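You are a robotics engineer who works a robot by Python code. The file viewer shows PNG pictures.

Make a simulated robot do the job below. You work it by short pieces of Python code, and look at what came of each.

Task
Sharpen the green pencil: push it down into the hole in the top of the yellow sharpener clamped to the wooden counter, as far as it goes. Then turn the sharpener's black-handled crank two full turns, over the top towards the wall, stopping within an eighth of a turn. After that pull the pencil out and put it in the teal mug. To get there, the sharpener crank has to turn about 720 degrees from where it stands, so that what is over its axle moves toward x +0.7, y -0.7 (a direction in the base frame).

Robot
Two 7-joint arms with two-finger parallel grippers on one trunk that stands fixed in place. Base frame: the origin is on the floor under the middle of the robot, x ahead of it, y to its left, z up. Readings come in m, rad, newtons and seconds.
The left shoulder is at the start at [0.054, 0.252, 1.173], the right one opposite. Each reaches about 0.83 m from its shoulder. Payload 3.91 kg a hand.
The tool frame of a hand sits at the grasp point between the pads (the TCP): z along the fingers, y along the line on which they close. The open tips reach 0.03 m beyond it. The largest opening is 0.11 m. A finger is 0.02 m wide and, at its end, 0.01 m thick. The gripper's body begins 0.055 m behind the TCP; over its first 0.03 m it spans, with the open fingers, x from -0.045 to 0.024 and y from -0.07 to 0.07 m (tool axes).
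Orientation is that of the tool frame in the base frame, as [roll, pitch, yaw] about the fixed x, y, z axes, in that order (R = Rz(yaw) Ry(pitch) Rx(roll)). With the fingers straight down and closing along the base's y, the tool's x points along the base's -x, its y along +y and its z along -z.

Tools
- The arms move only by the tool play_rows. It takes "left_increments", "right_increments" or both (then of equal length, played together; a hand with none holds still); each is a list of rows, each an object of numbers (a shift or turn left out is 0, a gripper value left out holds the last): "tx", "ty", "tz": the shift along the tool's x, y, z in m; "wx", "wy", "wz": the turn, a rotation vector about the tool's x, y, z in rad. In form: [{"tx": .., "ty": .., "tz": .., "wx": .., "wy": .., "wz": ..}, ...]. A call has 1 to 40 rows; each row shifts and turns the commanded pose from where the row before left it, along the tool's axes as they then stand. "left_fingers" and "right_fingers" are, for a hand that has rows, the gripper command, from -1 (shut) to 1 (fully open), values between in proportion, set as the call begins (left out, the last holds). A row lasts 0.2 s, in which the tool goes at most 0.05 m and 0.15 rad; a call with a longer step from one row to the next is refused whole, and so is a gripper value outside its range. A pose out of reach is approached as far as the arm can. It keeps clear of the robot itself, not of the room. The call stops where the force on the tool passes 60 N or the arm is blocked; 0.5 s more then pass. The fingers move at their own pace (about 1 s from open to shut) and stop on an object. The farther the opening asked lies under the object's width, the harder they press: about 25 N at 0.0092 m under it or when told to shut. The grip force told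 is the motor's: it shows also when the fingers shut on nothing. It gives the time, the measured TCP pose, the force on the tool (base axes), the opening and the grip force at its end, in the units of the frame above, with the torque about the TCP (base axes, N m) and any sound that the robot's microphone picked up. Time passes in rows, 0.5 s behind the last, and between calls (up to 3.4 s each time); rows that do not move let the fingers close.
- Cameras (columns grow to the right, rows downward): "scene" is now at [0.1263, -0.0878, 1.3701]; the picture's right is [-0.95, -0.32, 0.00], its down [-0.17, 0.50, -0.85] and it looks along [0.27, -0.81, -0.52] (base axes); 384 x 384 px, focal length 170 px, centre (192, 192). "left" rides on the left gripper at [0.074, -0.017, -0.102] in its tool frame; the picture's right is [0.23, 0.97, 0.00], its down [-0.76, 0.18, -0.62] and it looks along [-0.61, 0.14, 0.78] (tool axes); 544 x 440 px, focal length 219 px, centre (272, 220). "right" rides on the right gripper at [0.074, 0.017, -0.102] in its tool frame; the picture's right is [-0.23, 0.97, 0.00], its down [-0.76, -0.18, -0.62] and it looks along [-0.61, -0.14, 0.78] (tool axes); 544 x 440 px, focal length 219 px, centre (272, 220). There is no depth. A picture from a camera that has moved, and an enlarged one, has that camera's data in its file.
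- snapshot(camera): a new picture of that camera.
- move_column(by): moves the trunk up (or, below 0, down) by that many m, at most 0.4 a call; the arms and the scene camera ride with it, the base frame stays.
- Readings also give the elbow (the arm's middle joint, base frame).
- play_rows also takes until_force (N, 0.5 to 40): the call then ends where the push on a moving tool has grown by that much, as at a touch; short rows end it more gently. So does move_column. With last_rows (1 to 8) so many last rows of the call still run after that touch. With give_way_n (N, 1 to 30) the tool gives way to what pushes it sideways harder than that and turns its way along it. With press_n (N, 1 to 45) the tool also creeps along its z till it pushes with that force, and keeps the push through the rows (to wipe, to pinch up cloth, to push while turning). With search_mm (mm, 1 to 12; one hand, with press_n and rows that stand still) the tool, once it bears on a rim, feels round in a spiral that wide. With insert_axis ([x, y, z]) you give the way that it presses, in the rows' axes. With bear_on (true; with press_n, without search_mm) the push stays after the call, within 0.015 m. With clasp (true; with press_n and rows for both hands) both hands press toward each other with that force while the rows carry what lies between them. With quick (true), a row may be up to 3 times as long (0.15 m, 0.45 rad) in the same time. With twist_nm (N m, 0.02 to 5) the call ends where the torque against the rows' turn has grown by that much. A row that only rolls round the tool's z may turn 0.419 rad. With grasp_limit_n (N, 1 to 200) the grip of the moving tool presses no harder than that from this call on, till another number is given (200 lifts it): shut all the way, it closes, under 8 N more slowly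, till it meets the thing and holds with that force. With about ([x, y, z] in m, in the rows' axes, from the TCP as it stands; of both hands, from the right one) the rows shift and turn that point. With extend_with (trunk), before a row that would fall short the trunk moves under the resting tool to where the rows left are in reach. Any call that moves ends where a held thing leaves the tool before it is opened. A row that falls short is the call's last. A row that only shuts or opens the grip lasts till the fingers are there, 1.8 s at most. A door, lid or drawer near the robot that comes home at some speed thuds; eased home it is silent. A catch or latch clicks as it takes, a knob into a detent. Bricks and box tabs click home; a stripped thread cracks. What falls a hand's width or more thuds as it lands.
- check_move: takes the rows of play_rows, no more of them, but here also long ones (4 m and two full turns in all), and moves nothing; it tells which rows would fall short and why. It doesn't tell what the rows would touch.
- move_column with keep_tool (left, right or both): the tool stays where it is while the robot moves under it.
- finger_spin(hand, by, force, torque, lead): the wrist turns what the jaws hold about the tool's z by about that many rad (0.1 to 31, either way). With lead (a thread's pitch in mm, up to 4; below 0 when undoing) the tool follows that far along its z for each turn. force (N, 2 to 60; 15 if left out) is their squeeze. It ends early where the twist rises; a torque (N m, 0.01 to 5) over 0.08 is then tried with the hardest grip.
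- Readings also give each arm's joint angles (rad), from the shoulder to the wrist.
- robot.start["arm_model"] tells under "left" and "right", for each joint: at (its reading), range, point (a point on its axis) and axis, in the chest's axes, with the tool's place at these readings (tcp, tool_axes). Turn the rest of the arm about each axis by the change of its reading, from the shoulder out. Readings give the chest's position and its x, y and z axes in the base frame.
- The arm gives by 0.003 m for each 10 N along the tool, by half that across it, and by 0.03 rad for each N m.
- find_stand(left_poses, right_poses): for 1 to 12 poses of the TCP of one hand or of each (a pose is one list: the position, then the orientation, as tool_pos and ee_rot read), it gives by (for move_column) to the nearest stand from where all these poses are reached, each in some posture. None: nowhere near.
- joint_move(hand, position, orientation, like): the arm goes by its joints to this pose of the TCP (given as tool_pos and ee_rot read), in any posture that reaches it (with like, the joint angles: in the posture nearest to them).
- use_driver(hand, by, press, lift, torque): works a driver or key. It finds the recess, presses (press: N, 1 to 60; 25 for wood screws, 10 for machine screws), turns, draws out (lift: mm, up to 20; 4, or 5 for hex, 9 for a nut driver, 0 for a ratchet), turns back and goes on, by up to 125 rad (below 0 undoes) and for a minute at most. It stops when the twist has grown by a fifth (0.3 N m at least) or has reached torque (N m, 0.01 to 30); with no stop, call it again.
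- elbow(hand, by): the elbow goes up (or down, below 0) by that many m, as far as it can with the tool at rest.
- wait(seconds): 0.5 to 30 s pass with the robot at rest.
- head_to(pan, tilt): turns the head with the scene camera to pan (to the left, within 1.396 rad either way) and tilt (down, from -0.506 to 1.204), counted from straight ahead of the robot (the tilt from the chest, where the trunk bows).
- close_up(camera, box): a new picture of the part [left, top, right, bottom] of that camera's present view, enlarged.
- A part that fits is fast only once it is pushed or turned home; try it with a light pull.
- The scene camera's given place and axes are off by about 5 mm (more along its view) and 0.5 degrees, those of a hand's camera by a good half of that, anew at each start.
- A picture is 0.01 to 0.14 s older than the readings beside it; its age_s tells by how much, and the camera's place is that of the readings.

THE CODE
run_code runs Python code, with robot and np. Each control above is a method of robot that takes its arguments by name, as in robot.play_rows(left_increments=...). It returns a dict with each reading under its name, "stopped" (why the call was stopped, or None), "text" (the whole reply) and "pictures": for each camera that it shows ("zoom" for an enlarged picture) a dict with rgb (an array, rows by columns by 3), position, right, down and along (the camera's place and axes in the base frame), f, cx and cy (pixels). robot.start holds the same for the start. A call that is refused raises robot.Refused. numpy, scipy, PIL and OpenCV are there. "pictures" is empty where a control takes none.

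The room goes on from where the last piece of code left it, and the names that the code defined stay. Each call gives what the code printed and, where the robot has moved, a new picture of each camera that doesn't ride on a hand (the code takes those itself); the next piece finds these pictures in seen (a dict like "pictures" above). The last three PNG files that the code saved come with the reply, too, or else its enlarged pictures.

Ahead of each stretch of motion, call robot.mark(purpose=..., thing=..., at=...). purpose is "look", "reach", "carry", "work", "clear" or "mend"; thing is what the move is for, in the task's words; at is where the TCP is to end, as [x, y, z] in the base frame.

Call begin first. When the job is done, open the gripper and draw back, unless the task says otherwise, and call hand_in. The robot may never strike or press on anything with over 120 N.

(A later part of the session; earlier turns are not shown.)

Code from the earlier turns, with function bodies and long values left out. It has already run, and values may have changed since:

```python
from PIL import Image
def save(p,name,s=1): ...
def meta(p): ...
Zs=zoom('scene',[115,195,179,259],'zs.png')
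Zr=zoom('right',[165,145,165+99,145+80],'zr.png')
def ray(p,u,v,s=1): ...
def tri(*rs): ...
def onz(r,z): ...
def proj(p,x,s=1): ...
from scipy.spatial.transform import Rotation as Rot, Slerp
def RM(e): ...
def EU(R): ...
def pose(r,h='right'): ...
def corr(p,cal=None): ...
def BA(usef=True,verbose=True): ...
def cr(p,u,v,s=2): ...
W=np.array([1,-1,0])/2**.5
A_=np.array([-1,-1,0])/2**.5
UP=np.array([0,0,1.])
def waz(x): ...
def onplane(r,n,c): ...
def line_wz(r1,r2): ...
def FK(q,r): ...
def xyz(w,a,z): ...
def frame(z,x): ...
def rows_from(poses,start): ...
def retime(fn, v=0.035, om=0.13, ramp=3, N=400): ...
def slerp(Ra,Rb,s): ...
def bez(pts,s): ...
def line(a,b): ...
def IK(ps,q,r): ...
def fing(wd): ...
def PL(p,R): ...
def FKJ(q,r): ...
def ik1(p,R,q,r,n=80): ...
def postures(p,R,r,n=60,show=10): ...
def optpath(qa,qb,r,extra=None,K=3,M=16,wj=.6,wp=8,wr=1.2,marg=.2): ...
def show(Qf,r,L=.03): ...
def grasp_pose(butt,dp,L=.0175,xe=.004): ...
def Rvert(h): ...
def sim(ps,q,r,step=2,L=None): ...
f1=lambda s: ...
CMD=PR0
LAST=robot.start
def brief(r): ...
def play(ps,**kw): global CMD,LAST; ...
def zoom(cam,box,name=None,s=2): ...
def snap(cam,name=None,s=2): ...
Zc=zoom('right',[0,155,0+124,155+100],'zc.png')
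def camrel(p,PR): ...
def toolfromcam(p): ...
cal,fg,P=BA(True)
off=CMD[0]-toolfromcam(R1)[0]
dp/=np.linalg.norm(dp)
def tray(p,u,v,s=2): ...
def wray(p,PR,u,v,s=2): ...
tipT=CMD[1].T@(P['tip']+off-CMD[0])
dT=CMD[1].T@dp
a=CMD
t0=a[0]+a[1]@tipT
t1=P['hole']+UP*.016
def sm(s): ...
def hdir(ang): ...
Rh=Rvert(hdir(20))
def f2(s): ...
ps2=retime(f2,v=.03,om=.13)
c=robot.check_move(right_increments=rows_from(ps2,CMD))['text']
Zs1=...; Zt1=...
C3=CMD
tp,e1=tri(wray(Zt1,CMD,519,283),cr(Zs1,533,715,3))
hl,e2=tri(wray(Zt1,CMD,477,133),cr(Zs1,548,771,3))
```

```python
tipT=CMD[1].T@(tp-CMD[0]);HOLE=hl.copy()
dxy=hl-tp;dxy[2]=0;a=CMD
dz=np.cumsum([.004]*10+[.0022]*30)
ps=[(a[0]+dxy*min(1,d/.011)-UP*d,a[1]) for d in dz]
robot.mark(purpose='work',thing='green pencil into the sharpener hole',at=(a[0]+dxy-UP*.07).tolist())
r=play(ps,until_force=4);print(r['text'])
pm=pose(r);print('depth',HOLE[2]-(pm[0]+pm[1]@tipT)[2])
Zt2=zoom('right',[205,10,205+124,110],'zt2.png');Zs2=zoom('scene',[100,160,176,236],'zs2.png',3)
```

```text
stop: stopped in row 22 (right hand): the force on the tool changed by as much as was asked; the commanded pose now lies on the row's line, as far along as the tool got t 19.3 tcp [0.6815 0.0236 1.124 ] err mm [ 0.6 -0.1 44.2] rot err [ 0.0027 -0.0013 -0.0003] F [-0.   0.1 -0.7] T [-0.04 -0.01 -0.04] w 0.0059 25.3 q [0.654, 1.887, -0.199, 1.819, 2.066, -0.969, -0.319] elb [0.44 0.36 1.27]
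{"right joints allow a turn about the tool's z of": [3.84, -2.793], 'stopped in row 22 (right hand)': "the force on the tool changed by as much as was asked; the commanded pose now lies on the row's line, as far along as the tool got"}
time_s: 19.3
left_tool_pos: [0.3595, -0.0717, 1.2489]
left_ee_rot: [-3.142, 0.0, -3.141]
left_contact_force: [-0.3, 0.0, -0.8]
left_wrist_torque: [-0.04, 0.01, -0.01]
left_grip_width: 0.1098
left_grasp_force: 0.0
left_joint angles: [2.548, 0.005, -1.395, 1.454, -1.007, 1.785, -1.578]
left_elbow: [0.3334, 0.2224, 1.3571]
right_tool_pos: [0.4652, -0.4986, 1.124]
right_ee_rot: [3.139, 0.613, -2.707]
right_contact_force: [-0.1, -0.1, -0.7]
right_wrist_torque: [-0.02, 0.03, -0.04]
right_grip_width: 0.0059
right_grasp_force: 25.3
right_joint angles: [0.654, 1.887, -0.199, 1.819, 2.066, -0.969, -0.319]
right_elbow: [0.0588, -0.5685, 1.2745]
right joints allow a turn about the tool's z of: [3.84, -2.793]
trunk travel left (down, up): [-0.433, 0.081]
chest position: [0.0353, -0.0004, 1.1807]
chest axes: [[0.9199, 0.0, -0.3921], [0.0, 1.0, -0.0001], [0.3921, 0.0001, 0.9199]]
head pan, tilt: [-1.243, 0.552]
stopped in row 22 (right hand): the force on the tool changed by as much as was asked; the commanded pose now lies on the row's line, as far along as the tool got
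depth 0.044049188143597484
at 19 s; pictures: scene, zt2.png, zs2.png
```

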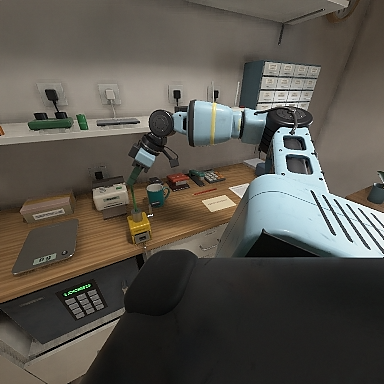

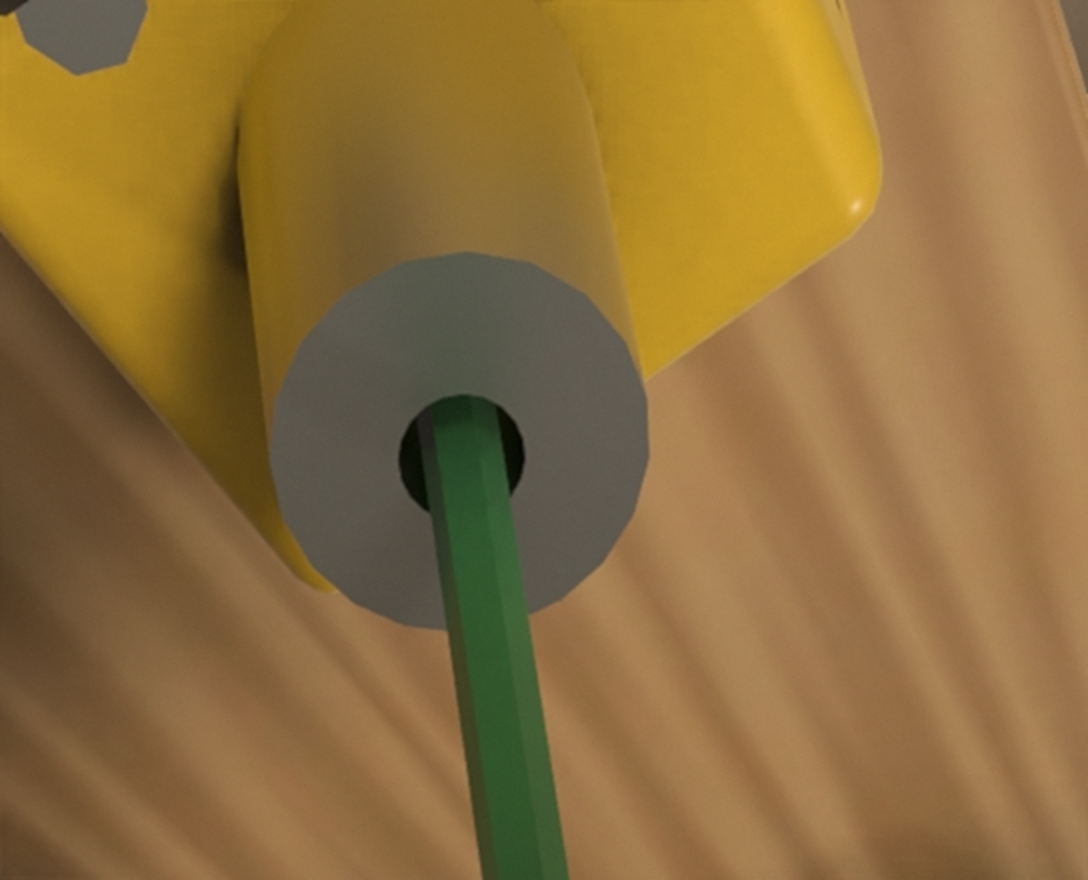

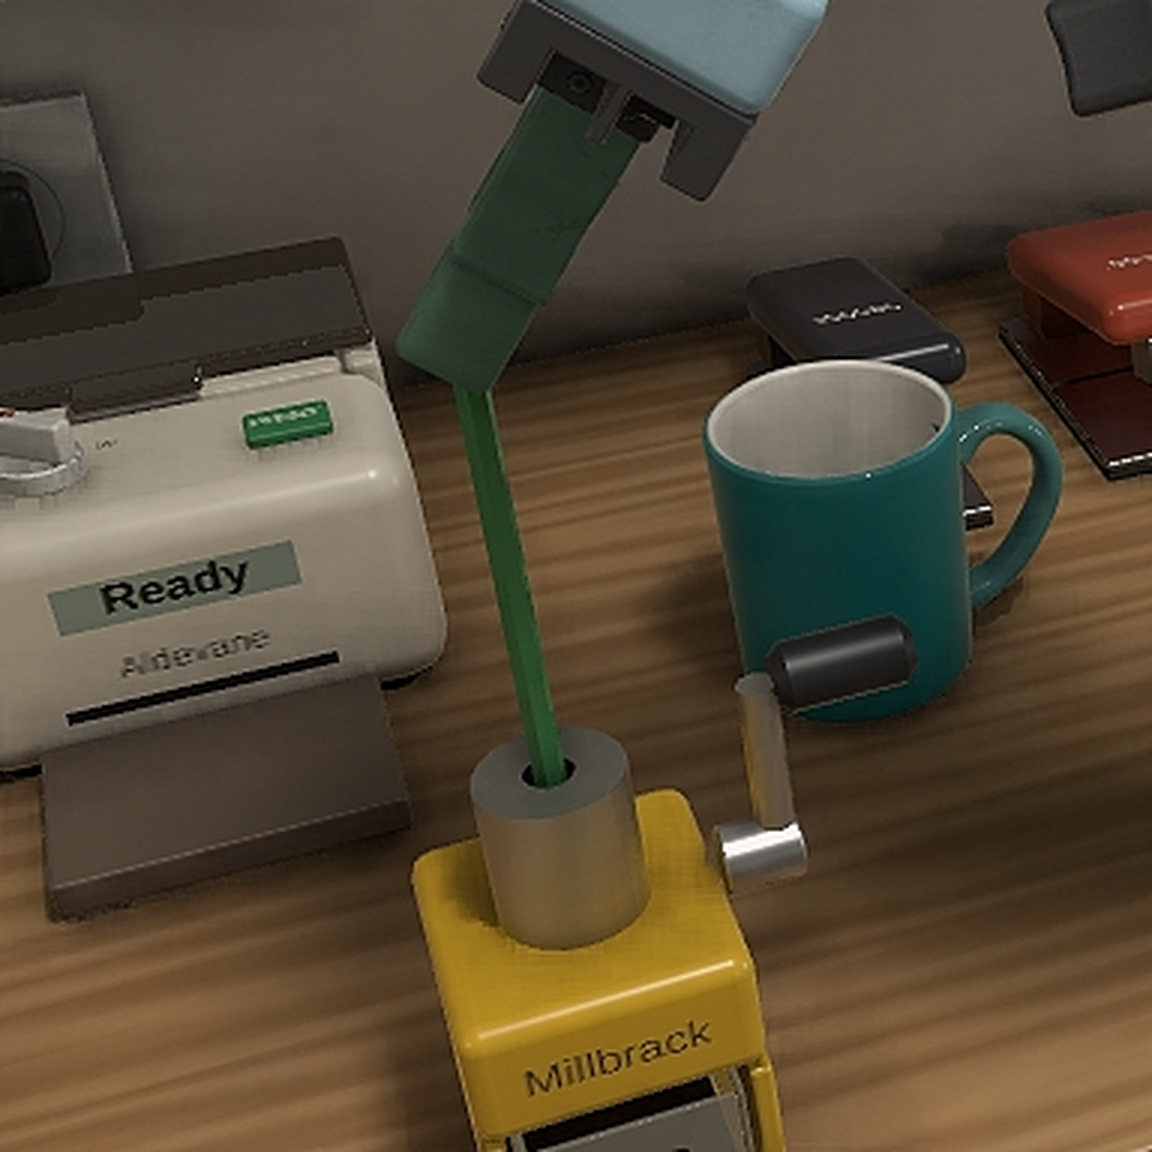

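```python
fk3=FKJ([0.59, 1.958, -0.028, 1.74, 2.164, -1.082, -0.328],LAST)[0];fk4=FKJ(LAST['right_joint angles'],LAST)[0];print(fk3-C3[0],fk4-fk3)
p=CMD[0].copy();p[2]=C3[0][2]+(fk4-fk3)[2];CMD=(p,CMD[1]);print(waz(p))
Zd3=zoom('right',[228,155,228+99,155+80],'zd3.png',1)
a=CMD
robot.mark(purpose='work',thing='green pencil, pressed home in the sharpener',at=(a[0]-UP*.002).tolist())
r=play([(a[0]-UP*d,a[1]) for d in(.0008,.0016,.0024,.0024,.0024)])
print(FKJ(LAST['right_joint angles'],LAST)[0]-fk4)
Zd4=zoom('right',[228,155,228+99,155+80],'zd4.png',1);R4=snap('right','r4.png')
```

```text
[-0.0002 -0.0008  0.0012] [ 0.     -0.0015 -0.0626]
[0.6809 0.0237 1.1233]
stop: None t 20.5 tcp [0.6814 0.0238 1.1239] err mm [0.5 0.1 3. ] rot err [ 0.0009  0.0008 -0.0011] F [0.2 0.8 4.1] T [-0.02  0.02  0.  ] w 0.0059 25.0 q [0.658, 1.887, -0.204, 1.82, 2.065, -0.967, -0.319] elb [0.44 0.36 1.27]
{'left_mean force': [0.56, -0.37, 0.22], 'right_mean force': [-0.32, -0.3, 3.82], "right joints allow a turn about the tool's z of": [3.84, -2.793]}
[-0.0005 -0.0003 -0.0001]
at 21 s; pictures: scene, zd3.png, zd4.png, r4.png
```

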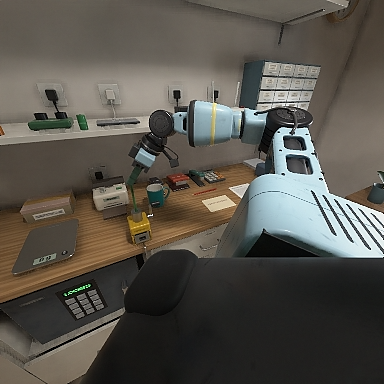

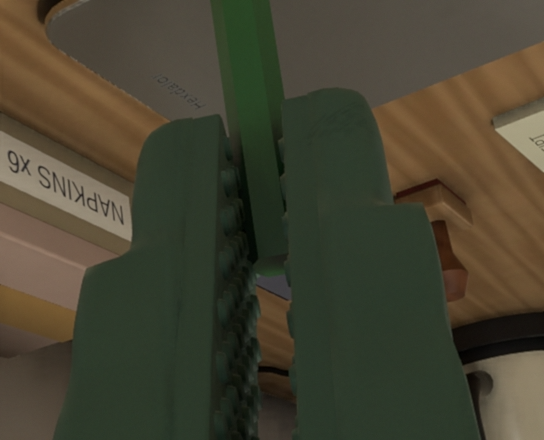

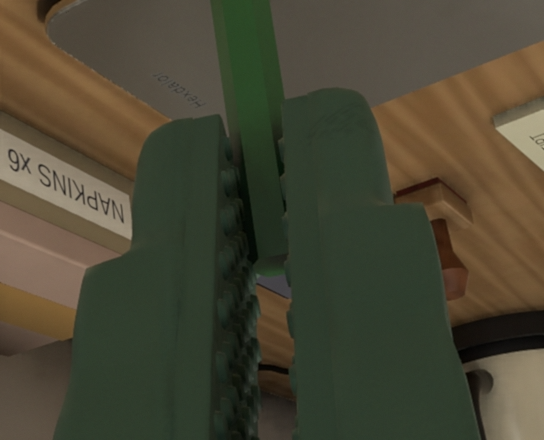

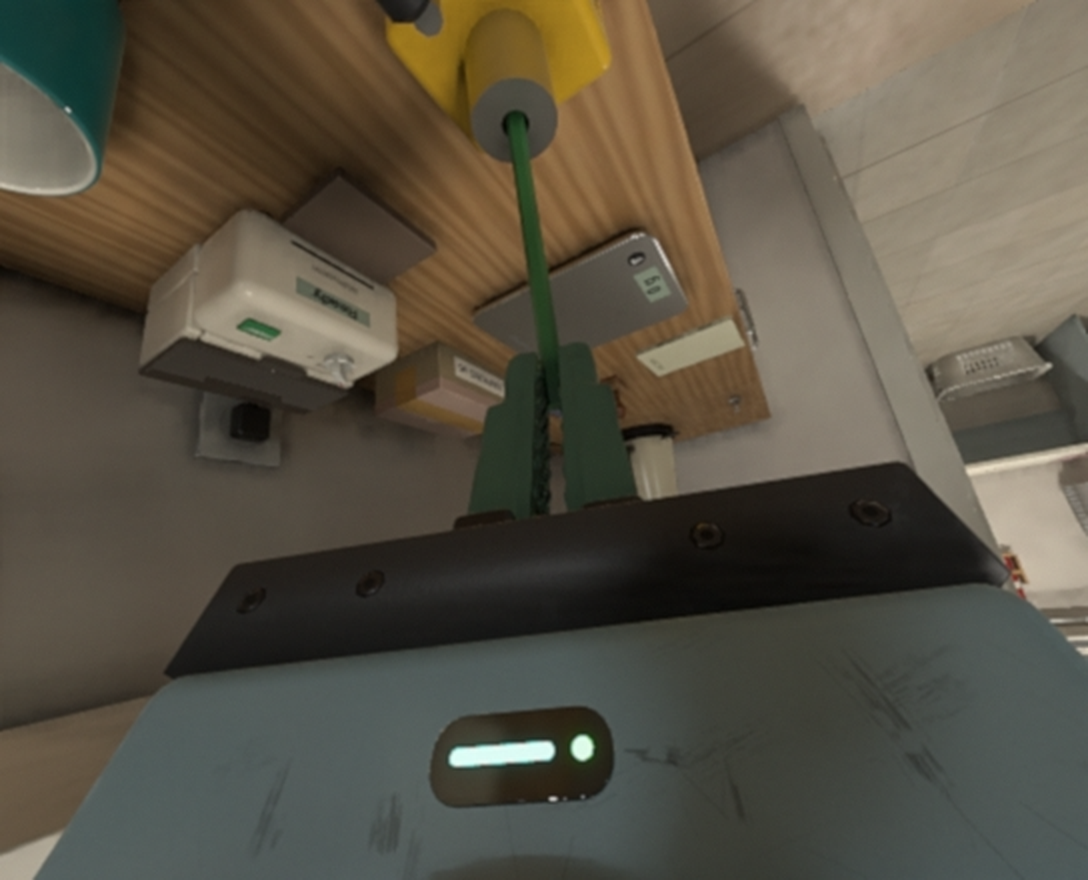

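```python
a=CMD
r=play([(a[0]-UP*d,a[1]) for d in(.001,.0018,.0018,.0018)])
print(FKJ(LAST['right_joint angles'],LAST)[0]-fk4)
Zd5=zoom('right',[228,155,228+99,155+80],'zd5.png',1)
Zt3=zoom('right',[180,0,180+111,90],'zt3.png');Zs3=zoom('scene',[115,195,179,259],'zs3.png',3)
```

```text
stop: None t 21.4 tcp [0.6795 0.025  1.1221] err mm [-1.4  1.4  3. ] rot err [0.0053 0.0005 0.0012] F [-1.3  0.4  6.3] T [ 0.09 -0.05  0.02] w 0.0059 24.9 q [0.663, 1.883, -0.209, 1.819, 2.065, -0.967, -0.323] elb [0.44 0.36 1.27]
{'left_mean force': [0.06, -0.01, -0.32], 'right_mean force': [-1.11, 0.37, 7.26], "right joints allow a turn about the tool's z of": [3.84, -2.793]}
[-0.0006 -0.0004 -0.0007]
at 21 s; pictures: scene, zd5.png, zt3.png, zs3.png
```

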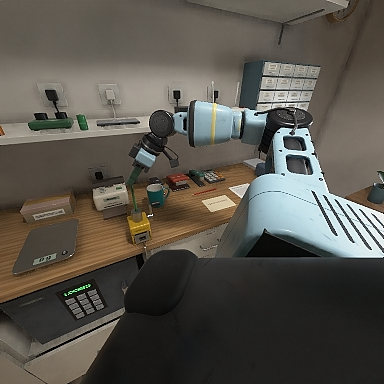

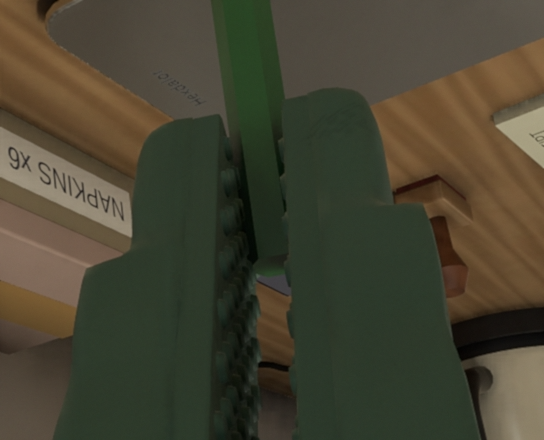

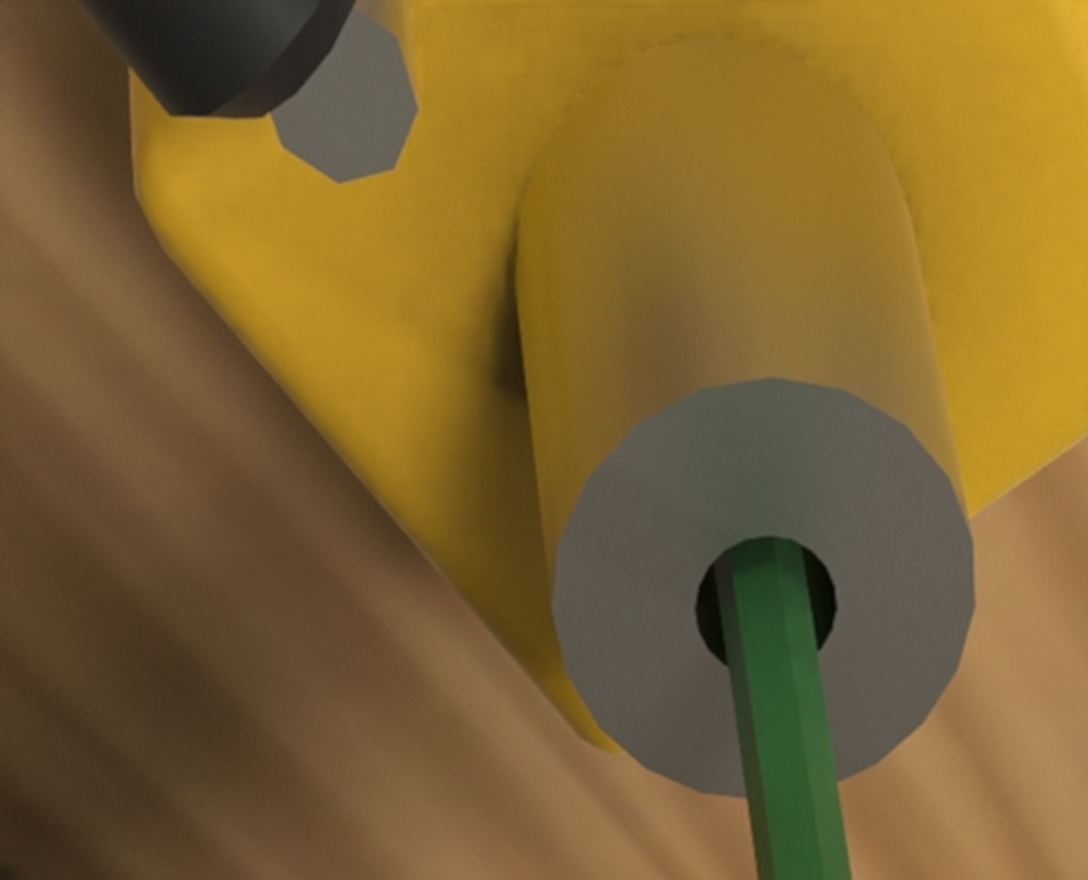

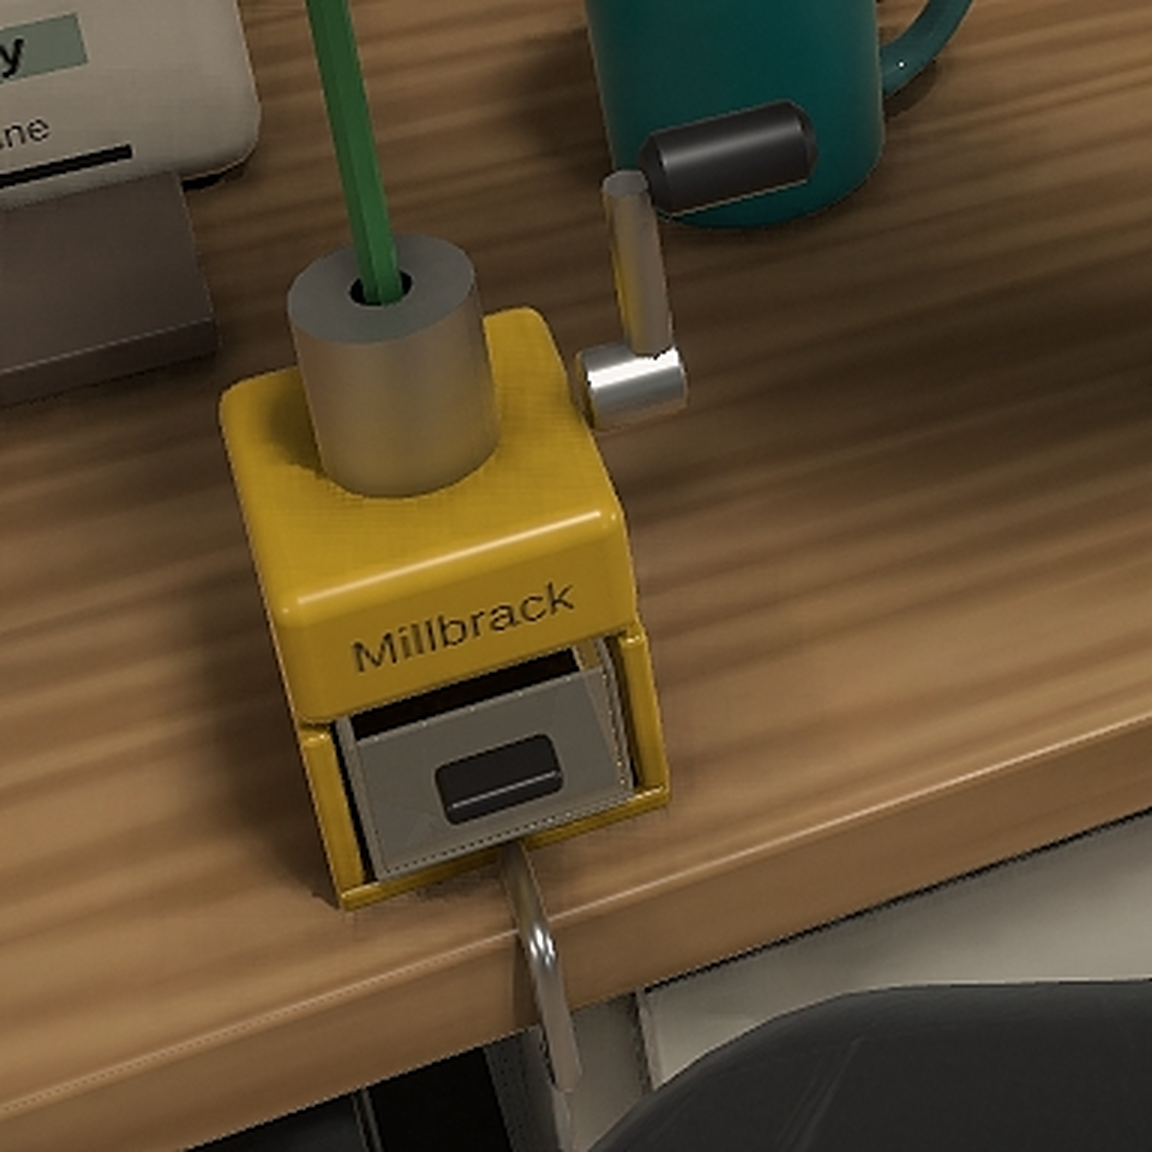

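```python
def actual():
    p,R,_,_=FKJ(LAST['right_joint angles'],LAST);p3,R3_,_,_=FKJ([0.59, 1.958, -0.028, 1.74, 2.164, -1.082, -0.328],LAST)
    return p+(C3[0]-p3),C3[1]@R3_.T@R
AC=actual();CINS=AC
at,e=tri(wray(Zt3,AC,344,99),cr(Zs3,626,182,3));h2,e2=tri(wray(Zt3,AC,766,606),cr(Zs3,381,288,3))
print(waz(at),e,waz(h2),e2,waz(at-h2+HOLE))
hw=HOLE@W
for n,uv in dict(hubin=(587,389),hubout=(680,372),hubc=(632,381),armtop=(626,182),kin=(648,177),kout=(810,139),ktop=(724,115),kbot=(735,200)).items(): print(n,waz(onplane(cr(Zs3,*uv,3),W,hw)))
print('hub',waz(tri(cr(Zs,421,255,2),cr(Zr,416,549,2))[0]),'hole',waz(tri(cr(Zs,253,191.5,2),cr(Zr,576,751,2))[0]))
print('hub from right',waz(onplane(cr(Zr,416,549,2),W,P['hole']@W)))
print('base side',waz(onz(cr(Zc,628,732),.86)),waz(onz(cr(Zc,671,125),.86)))
```

```text
[0.6846 0.0611 0.9963] [0.5, 0.5] [0.6851 0.0105 0.9852] [0.8, 0.8] [0.6849 0.0608 0.9969]
hubin [0.6855 0.0463 0.9467]
hubout [0.6855 0.066  0.9443]
hubc [0.6855 0.0558 0.9455]
armtop [0.6855 0.0608 0.9961]
kin [0.6855 0.0654 0.9959]
kout [0.6855 0.0997 0.9951]
ktop [0.6855 0.0825 1.0063]
kbot [0.6855 0.0825 0.9847]
hub [0.6848 0.0551 0.946 ] hole [0.6844 0.0097 0.9868]
hub from right [0.6843 0.0547 0.947 ]
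base side [0.6474 0.0435 0.86  ] [0.7266 0.0438 0.86  ]
at 21 s; pictures: none, as the robot has not moved
```

```python
HUBW,HUBZ,RAD=.6853,.9457,.050
def Rcrank(phi,tau=35):
    phi,tau=np.radians([phi,tau]);rad=UP*np.cos(phi)-W*np.sin(phi)
    return frame(-rad*np.cos(tau)-A_*np.sin(tau),A_)
Rc=Rcrank(25);GP=np.array([0,0,.019])
def crank_pose(deg,ak=.086):
    t=np.radians(deg);return xyz(HUBW+RAD*np.sin(t),ak,HUBZ+RAD*np.cos(t))-Rc@GP,Rc
a=CMD;pk=crank_pose(0)[0]
f3=lambda s:(bez([a[0],a[0]+hdir(20)*.05+UP*.02,pk-Rc[:,2]*.04+UP*.02,pk],s),slerp(a[1],Rc,sm(s)))
ps3=retime(f3,v=.02);print(len(ps3),Rot.from_matrix(a[1].T@Rc).magnitude())
q=sim(ps3,LAST['right_joint angles'],LAST,1)
circ=[crank_pose(d) for d in range(30,361,30)];q=sim(circ,q,LAST,1)
print(robot.check_move(right_increments=rows_from(ps3+circ+circ,CMD))['text'])
```

```text
12 0.5570364713258217
[ 0.68  1.89 -0.24  1.83  2.06 -0.96 -0.33] 0.0 elb [0.44 0.36 1.27] tip [0.685 0.012 1.096] z [ 0.2  -0.54 -0.82] x [-0.28  0.77 -0.57]
[ 0.76  1.9  -0.31  1.84  2.07 -0.96 -0.35] 0.0 elb [0.44 0.37 1.28] tip [0.683 0.02  1.098] z [ 0.2  -0.54 -0.82] x [-0.27  0.77 -0.57]
[ 0.85  1.93 -0.42  1.87  2.09 -0.94 -0.41] 0.0 elb [0.42 0.38 1.28] tip [0.68  0.033 1.096] z [ 0.21 -0.54 -0.82] x [-0.24  0.78 -0.58]
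[ 0.96  1.96 -0.56  1.9   2.1  -0.89 -0.52] 0.0 elb [0.41 0.39 1.28] tip [0.677 0.049 1.089] z [ 0.23 -0.54 -0.81] x [-0.17  0.8  -0.58]
[ 1.03  1.99 -0.69  1.93  2.1  -0.82 -0.63] 0.0 elb [0.4  0.4  1.28] tip [0.676 0.062 1.077] z [ 0.26 -0.55 -0.8 ] x [-0.08  0.81 -0.58]
[ 1.08  2.01 -0.79  1.96  2.09 -0.75 -0.74] 0.0 elb [0.39 0.4  1.28] tip [0.677 0.072 1.063] z [ 0.28 -0.55 -0.79] x [ 0.    0.82 -0.57]
[ 1.12  2.02 -0.88  1.98  2.07 -0.68 -0.85] 0.0 elb [0.39 0.41 1.28] tip [0.678 0.08  1.047] z [ 0.31 -0.56 -0.77] x [ 0.08  0.82 -0.56]
[ 1.15  2.01 -0.96  1.99  2.05 -0.62 -0.94] 0.0 elb [0.39 0.41 1.27] tip [0.68  0.084 1.03 ] z [ 0.32 -0.56 -0.76] x [ 0.15  0.82 -0.55]
[ 1.15  2.   -1.02  1.99  2.03 -0.55 -1.  ] 0.0 elb [0.39 0.41 1.27] tip [0.683 0.086 1.013] z [ 0.34 -0.57 -0.75] x [ 0.21  0.82 -0.53]
[ 1.15  1.98 -1.04  1.99  2.   -0.52 -1.03] 0.0 elb [0.4  0.41 1.26] tip [0.686 0.084 1.   ] z [ 0.34 -0.57 -0.74] x [ 0.23  0.82 -0.52]
[ 1.14  1.96 -1.05  1.98  1.98 -0.49 -1.03] 0.0 elb [0.4  0.41 1.26] tip [0.688 0.081 0.992] z [ 0.35 -0.57 -0.74] x [ 0.24  0.82 -0.52]
[ 1.13  1.95 -1.05  1.98  1.97 -0.49 -1.02] 0.0 elb [0.4  0.4  1.26] tip [0.689 0.08  0.988] z [ 0.35 -0.57 -0.74] x [ 0.24  0.82 -0.52]
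[ 1.14  1.88 -1.04  1.87  1.99 -0.53 -1.08] 0.0 elb [0.42 0.4  1.24] tip [0.714 0.08  0.981] z [ 0.35 -0.57 -0.74] x [ 0.24  0.82 -0.52]
[ 1.13  1.82 -1.06  1.79  2.   -0.53 -1.13] 0.0 elb [0.43 0.39 1.22] tip [0.732 0.08  0.963] z [ 0.35 -0.57 -0.74] x [ 0.24  0.82 -0.52]
[ 1.12  1.77 -1.09  1.75  2.01 -0.5  -1.18] 0.0 elb [0.44 0.39 1.21] tip [0.739 0.08  0.938] z [ 0.35 -0.57 -0.74] x [ 0.24  0.82 -0.52]
[ 1.1   1.76 -1.14  1.75  2.01 -0.43 -1.19] 0.0 elb [0.44 0.38 1.21] tip [0.732 0.08  0.913] z [ 0.35 -0.57 -0.74] x [ 0.24  0.82 -0.52]
[ 1.07  1.77 -1.18  1.81  1.98 -0.34 -1.16] 0.0 elb [0.44 0.39 1.21] tip [0.714 0.08  0.894] z [ 0.35 -0.57 -0.74] x [ 0.24  0.82 -0.52]
[ 1.02  1.81 -1.2   1.9   1.9  -0.25 -1.07] 0.0 elb [0.43 0.39 1.22] tip [0.689 0.08  0.888] z [ 0.35 -0.57 -0.74] x [ 0.24  0.82 -0.52]
[ 0.94  1.88 -1.17  2.01  1.78 -0.19 -0.92] 0.0 elb [0.43 0.39 1.24] tip [0.664 0.08  0.894] z [ 0.35 -0.57 -0.74] x [ 0.24  0.82 -0.52]
[ 0.9   1.96 -1.13  2.09  1.71 -0.16 -0.81] 0.0 elb [0.41 0.39 1.27] tip [0.646 0.08  0.913] z [ 0.35 -0.57 -0.74] x [ 0.24  0.82 -0.52]
[ 0.95  2.01 -1.12  2.14  1.77 -0.21 -0.84] 0.0 elb [0.4  0.4  1.28] tip [0.639 0.08  0.938] z [ 0.35 -0.57 -0.74] x [ 0.24  0.82 -0.52]
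[ 1.03  2.03 -1.11  2.13  1.87 -0.3  -0.92] 0.0 elb [0.39 0.4  1.28] tip [0.646 0.08  0.963] z [ 0.35 -0.57 -0.74] x [ 0.24  0.82 -0.52]
[ 1.08  2.01 -1.07  2.07  1.95 -0.4  -0.98] 0.0 elb [0.39 0.41 1.27] tip [0.664 0.08  0.981] z [ 0.35 -0.57 -0.74] x [ 0.24  0.82 -0.52]
[ 1.11  1.96 -1.04  1.98  1.99 -0.48 -1.03] 0.0 elb [0.4  0.4  1.26] tip [0.689 0.08  0.988] z [ 0.35 -0.57 -0.74] x [ 0.24  0.82 -0.52]
every row is in reach
at 21 s; pictures: scene
```

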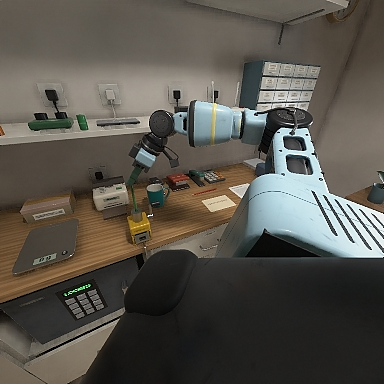

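```python
Rc=Rcrank(10);pk=crank_pose(0)[0]
a=(CMD[0]+UP*.003,CMD[1])
f3=lambda s:(bez([a[0],a[0]+hdir(20)*.05+UP*.02,pk-Rc[:,2]*.04+UP*.02,pk],s),slerp(a[1],Rc,sm(s)))
ps3=retime(f3,v=.02)
q=sim(ps3,LAST['right_joint angles'],LAST,3);circ=[crank_pose(d) for d in range(30,361,30)];q=sim(circ,q,LAST,2)
c=robot.check_move(right_increments=rows_from([a]+ps3+circ+circ,CMD))['text'];print(c)
if 'every row' in c:
    robot.mark(purpose='clear',thing='green pencil',at=a[0].tolist())
    r=play([a],right_fingers=fing(.04))
    assert r['right_grip_width']>.02
    robot.mark(purpose='reach',thing='black handle of the sharpener crank',at=pk.tolist())
    r=play(ps3)
    R5=snap('right','r5.png');Zd6=zoom('right',[215,140,215+124,240],'zd6.png');Zs4=zoom('scene',[105,170,185,250],'zs4.png',3)
```

```text
[ 0.68  1.89 -0.23  1.83  2.07 -0.97 -0.33] 0.0 elb [0.44 0.36 1.28] tip [0.685 0.012 1.099] z [ 0.2  -0.54 -0.82] x [-0.28  0.77 -0.57]
[ 0.94  1.93 -0.53  1.85  2.14 -0.96 -0.53] 0.0 elb [0.42 0.39 1.28] tip [0.678 0.049 1.092] z [ 0.19 -0.55 -0.82] x [-0.2   0.79 -0.58]
[ 1.08  1.94 -0.8   1.84  2.2  -0.9  -0.88] 0.0 elb [0.41 0.4  1.26] tip [0.68  0.08  1.048] z [ 0.16 -0.57 -0.81] x [-0.02  0.82 -0.57]
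[ 1.1   1.89 -0.93  1.81  2.21 -0.82 -1.07] 0.0 elb [0.42 0.4  1.25] tip [0.685 0.084 1.   ] z [ 0.14 -0.57 -0.81] x [ 0.09  0.82 -0.57]
[ 1.09  1.86 -0.94  1.8   2.19 -0.8  -1.08] 0.0 elb [0.42 0.39 1.24] tip [0.687 0.08  0.987] z [ 0.14 -0.57 -0.81] x [ 0.1   0.82 -0.56]
[ 1.08  1.79 -0.9   1.69  2.17 -0.85 -1.11] 0.0 elb [0.44 0.39 1.22] tip [0.712 0.08  0.98 ] z [ 0.14 -0.57 -0.81] x [ 0.1   0.82 -0.56]
[ 1.06  1.68 -0.93  1.56  2.16 -0.84 -1.19] 0.0 elb [0.46 0.37 1.19] tip [0.737 0.08  0.937] z [ 0.14 -0.57 -0.81] x [ 0.1   0.82 -0.56]
[ 1.01  1.7  -1.03  1.64  2.2  -0.67 -1.24] 0.0 elb [0.45 0.37 1.2 ] tip [0.712 0.08  0.894] z [ 0.14 -0.57 -0.81] x [ 0.1   0.82 -0.56]
[ 0.97  1.82 -1.1   1.86  2.21 -0.52 -1.19] 0.0 elb [0.44 0.39 1.23] tip [0.662 0.08  0.894] z [ 0.14 -0.57 -0.81] x [ 0.1   0.82 -0.56]
[ 0.99  1.94 -1.06  1.99  2.22 -0.53 -1.12] 0.0 elb [0.41 0.4  1.26] tip [0.637 0.08  0.937] z [ 0.14 -0.57 -0.81] x [ 0.1   0.82 -0.56]
[ 1.01  1.94 -0.94  1.91  2.25 -0.69 -1.1 ] 0.0 elb [0.41 0.4  1.26] tip [0.662 0.08  0.98 ] z [ 0.14 -0.57 -0.81] x [ 0.1   0.82 -0.56]
[ 1.    1.88 -0.88  1.8   2.24 -0.77 -1.11] 0.0 elb [0.42 0.39 1.25] tip [0.687 0.08  0.987] z [ 0.14 -0.57 -0.81] x [ 0.1   0.82 -0.56]
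every row is in reach
stop: None t 22.2 tcp [0.6809 0.0248 1.1223] err mm [-0.   1.1  0.2] rot err [-0.0032 -0.0026 -0.0008] F [-0.1 -0.6  0.2] T [0.01 0.01 0.03] w 0.0398 0.1 q [0.654, 1.885, -0.202, 1.819, 2.063, -0.972, -0.319] elb [0.44 0.36 1.27]
{"right joints allow a turn about the tool's z of": [3.84, -2.793]}
stop: None t 25.0 tcp [0.6815 0.0967 1.012 ] err mm [-1.1 -0.2  1. ] rot err [-0.0015 -0.0018 -0.0014] F [-0.   0.3 -0.7] T [-0.03 -0.04 -0.01] w 0.0398 0.0 q [1.103, 1.866, -0.944, 1.806, 2.185, -0.801, -1.075] elb [0.42 0.39 1.24]
{"right joints allow a turn about the tool's z of": [4.538, -1.92]}
at 25 s; pictures: scene, r5.png, zd6.png, zs4.png
```

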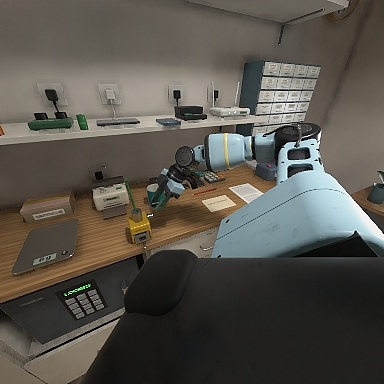

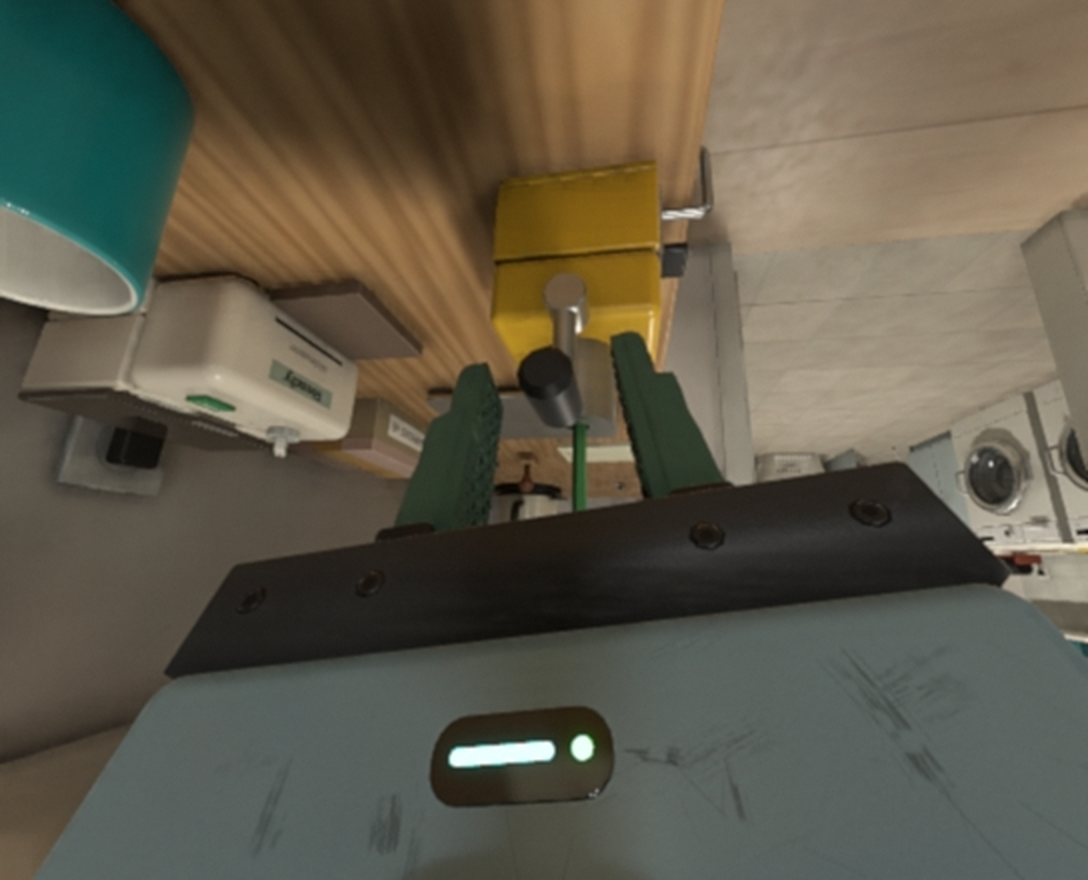

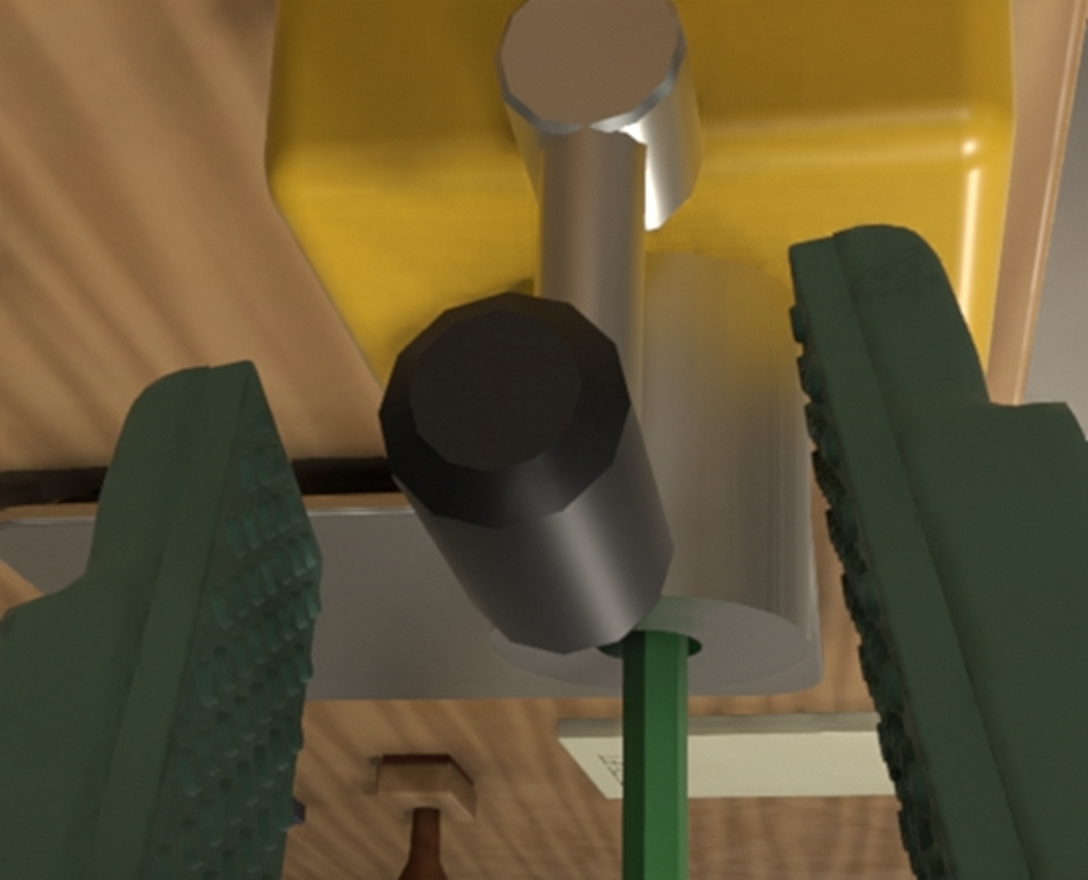

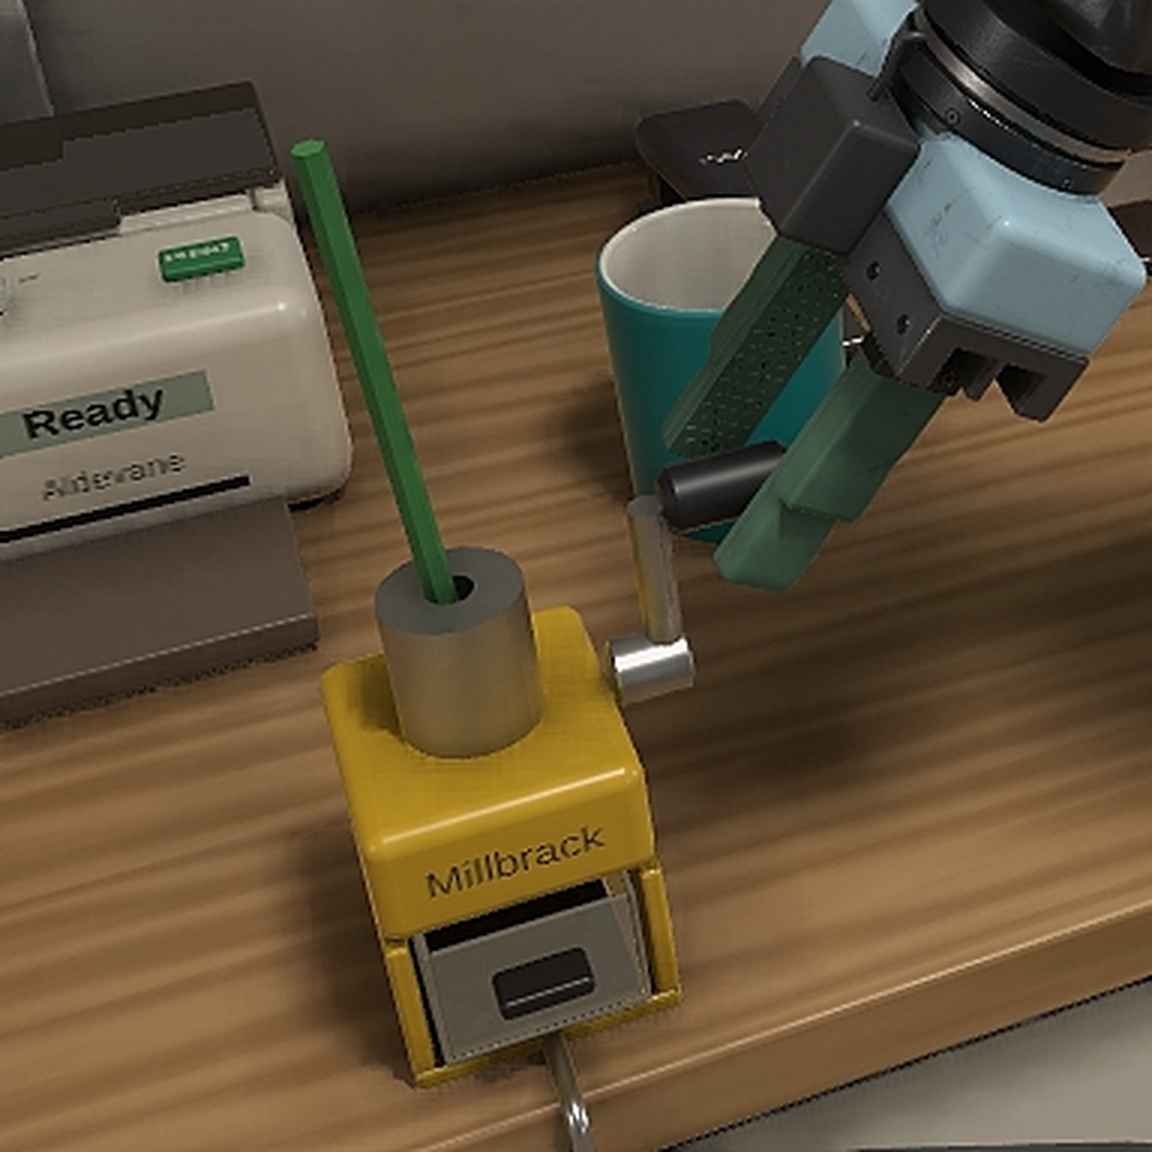

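```python
hb=onplane(wray(Zd6,CMD,591,54),A_,.066);kb=onplane(wray(Zd6,CMD,496,390),A_,.0997);print(waz(hb),waz(kb),np.linalg.norm((waz(kb)-waz(hb))[[0,2]]))
print(waz(tri(wray(Zd6,CMD,591,54),cr(Zs3,680,372,3))[0]),waz(tri(wray(Zd6,CMD,496,390),cr(Zs3,812,139,3))[0]))
print('hole',waz(onplane(wray(Zd6,CMD,650,646),A_,.0102)),'pencil',waz(onplane(wray(Zd6,CMD,657,870),A_,.006)))
print('butt',waz(onplane(cr(Zs4,308,148,3),W,.684)))
```

```text
[0.6861 0.066  0.9449] [0.6865 0.0997 0.9936] 0.04874500775194228
[0.6859 0.0659 0.9444] [0.6864 0.1004 0.9941]
hole [0.6862 0.0102 0.9843] pencil [0.6854 0.006  1.0093]
butt [ 0.684  -0.0003  1.1133]
at 25 s; pictures: none, as the robot has not moved
```

```python
HUBW,HUBZ,RAD=.686,.9446,.0498
r=play([crank_pose(0)]*4,right_fingers=-1,grasp_limit_n=15)
assert .012<r['right_grip_width']<.02
Zd7=zoom('right',[215,140,215+124,240],'zd7.png',1)
robot.mark(purpose='work',thing='sharpener crank, two turns over the top towards the wall',at=crank_pose(0)[0].tolist())
degs=np.cumsum([4,8]+[12]*8+[8,4])
r=play([crank_pose(d) for d in degs]);print(degs[-1])
Zd8=zoom('right',[190,130,190+198,290],'zd8.png');Zs5=zoom('scene',[105,170,185,250],'zs5.png',2)
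```

```text
stop: None t 26.1 tcp [0.6827 0.0978 1.0099] err mm [-0.6  0.9  0.2] rot err [-0.0042  0.001  -0.0001] F [ 1.8  1.1 -0.1] T [0.   0.06 0.03] w 0.0177 15.0 q [1.103, 1.864, -0.948, 1.805, 2.185, -0.798, -1.079] elb [0.42 0.39 1.24]
{'left_mean force': [-0.36, 0.04, -0.07], 'right_mean force': [-0.32, -0.58, 0.11], "right joints allow a turn about the tool's z of": [4.538, -1.92]}
stop: None t 28.8 tcp [0.7323 0.0974 0.9355] err mm [5.9 0.5 0.5] rot err [ 0.0013  0.0045 -0.004 ] F [16.5  0.   0. ] T [ 0.06 -0.01  0.09] w 0.0178 15.4 q [1.04, 1.665, -0.974, 1.559, 2.176, -0.771, -1.225] elb [0.46 0.37 1.19]
{"right joints allow a turn about the tool's z of": [4.538, -1.745]}
120
at 29 s; pictures: scene, zd7.png, zd8.png, zs5.png
```

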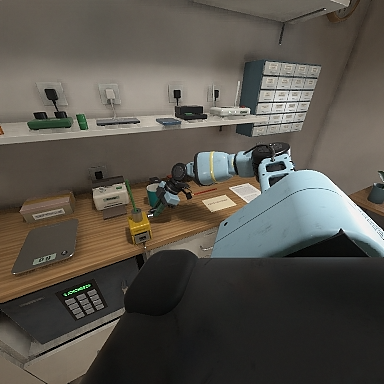

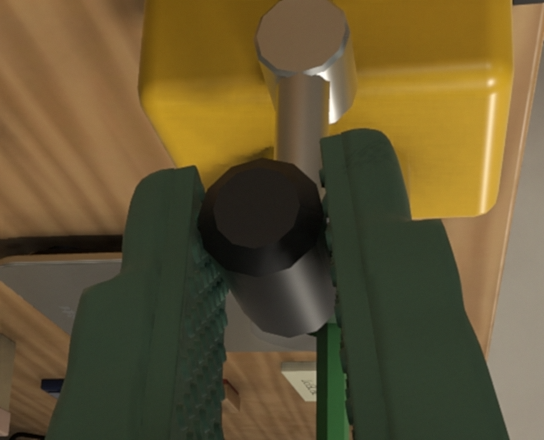

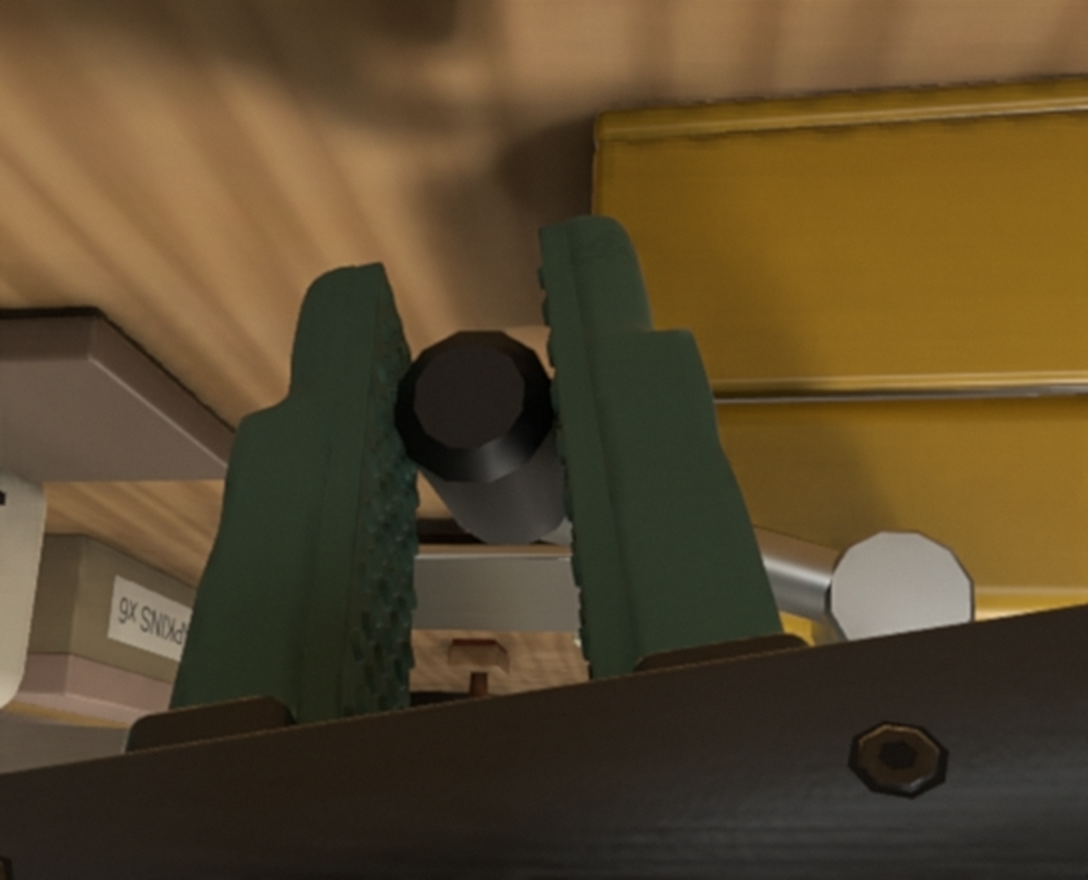

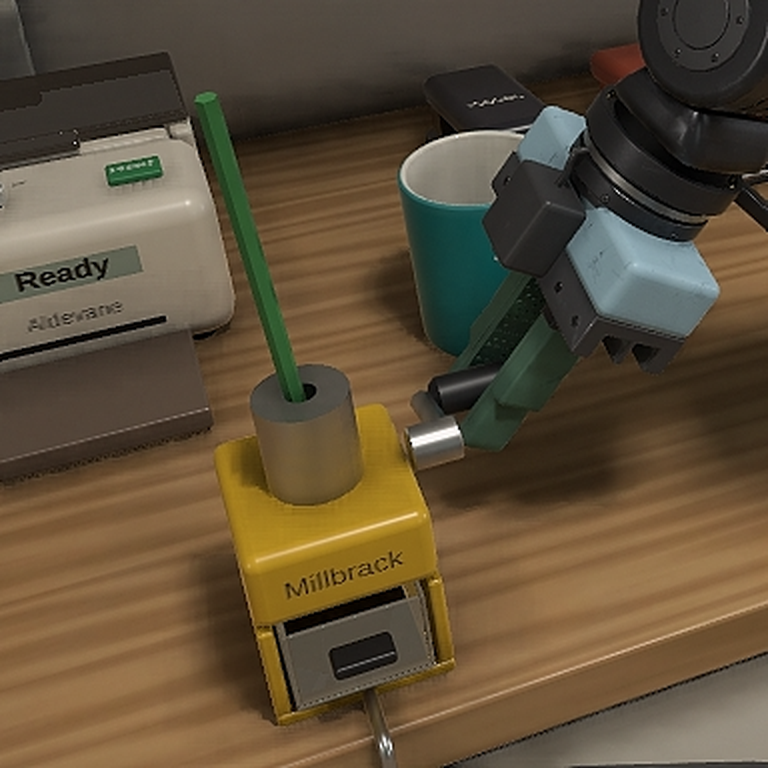

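```python
AC=actual();print(waz(AC[0]),waz(AC[0]-CMD[0]),waz(Rot.from_matrix(AC[1]@CMD[1].T).as_rotvec()))
hb=onplane(wray(Zd8,AC,902,599),A_,.066);kb=onplane(wray(Zd8,AC,469,397),A_,.0997);d=waz(kb)-waz(hb);print(waz(hb),waz(kb),np.hypot(d[0],d[2]),np.degrees(np.arctan2(d[0],d[2])))
print('knob in tool',AC[1].T@(kb-A_*.0137-AC[0]))
Zd9=zoom('right',[215,140,215+124,240])
def bright(p,box,name,s=5,g=3):
    im=np.clip(p['rgb'][box[1]:box[3],box[0]:box[2]].astype(float)*g,0,255).astype(np.uint8)
    im=Image.fromarray(im);return im.resize((im.width*s,im.height*s),Image.BICUBIC)
ims=[bright(Zd6,(180,130,350,350),'',3),bright(Zd7,(180,130,350,350),'',3),bright(Zd9,(190,200,360,420),'',3)]
o=Image.new('RGB',(510*3,660));[o.paste(im,(510*i,0)) for i,im in enumerate(ims)];o.save('cmp.png')
```

```text
[0.7304 0.0977 0.9361] [0.004  0.0008 0.0011] [-0.0008  0.0061 -0.0045]
[0.6834 0.066  0.9448] [0.7317 0.0997 0.9298] 0.05053541319991678 107.23612471388832
knob in tool [-0.0059 -0.0001  0.0119]
at 29 s; pictures: cmp.png
```

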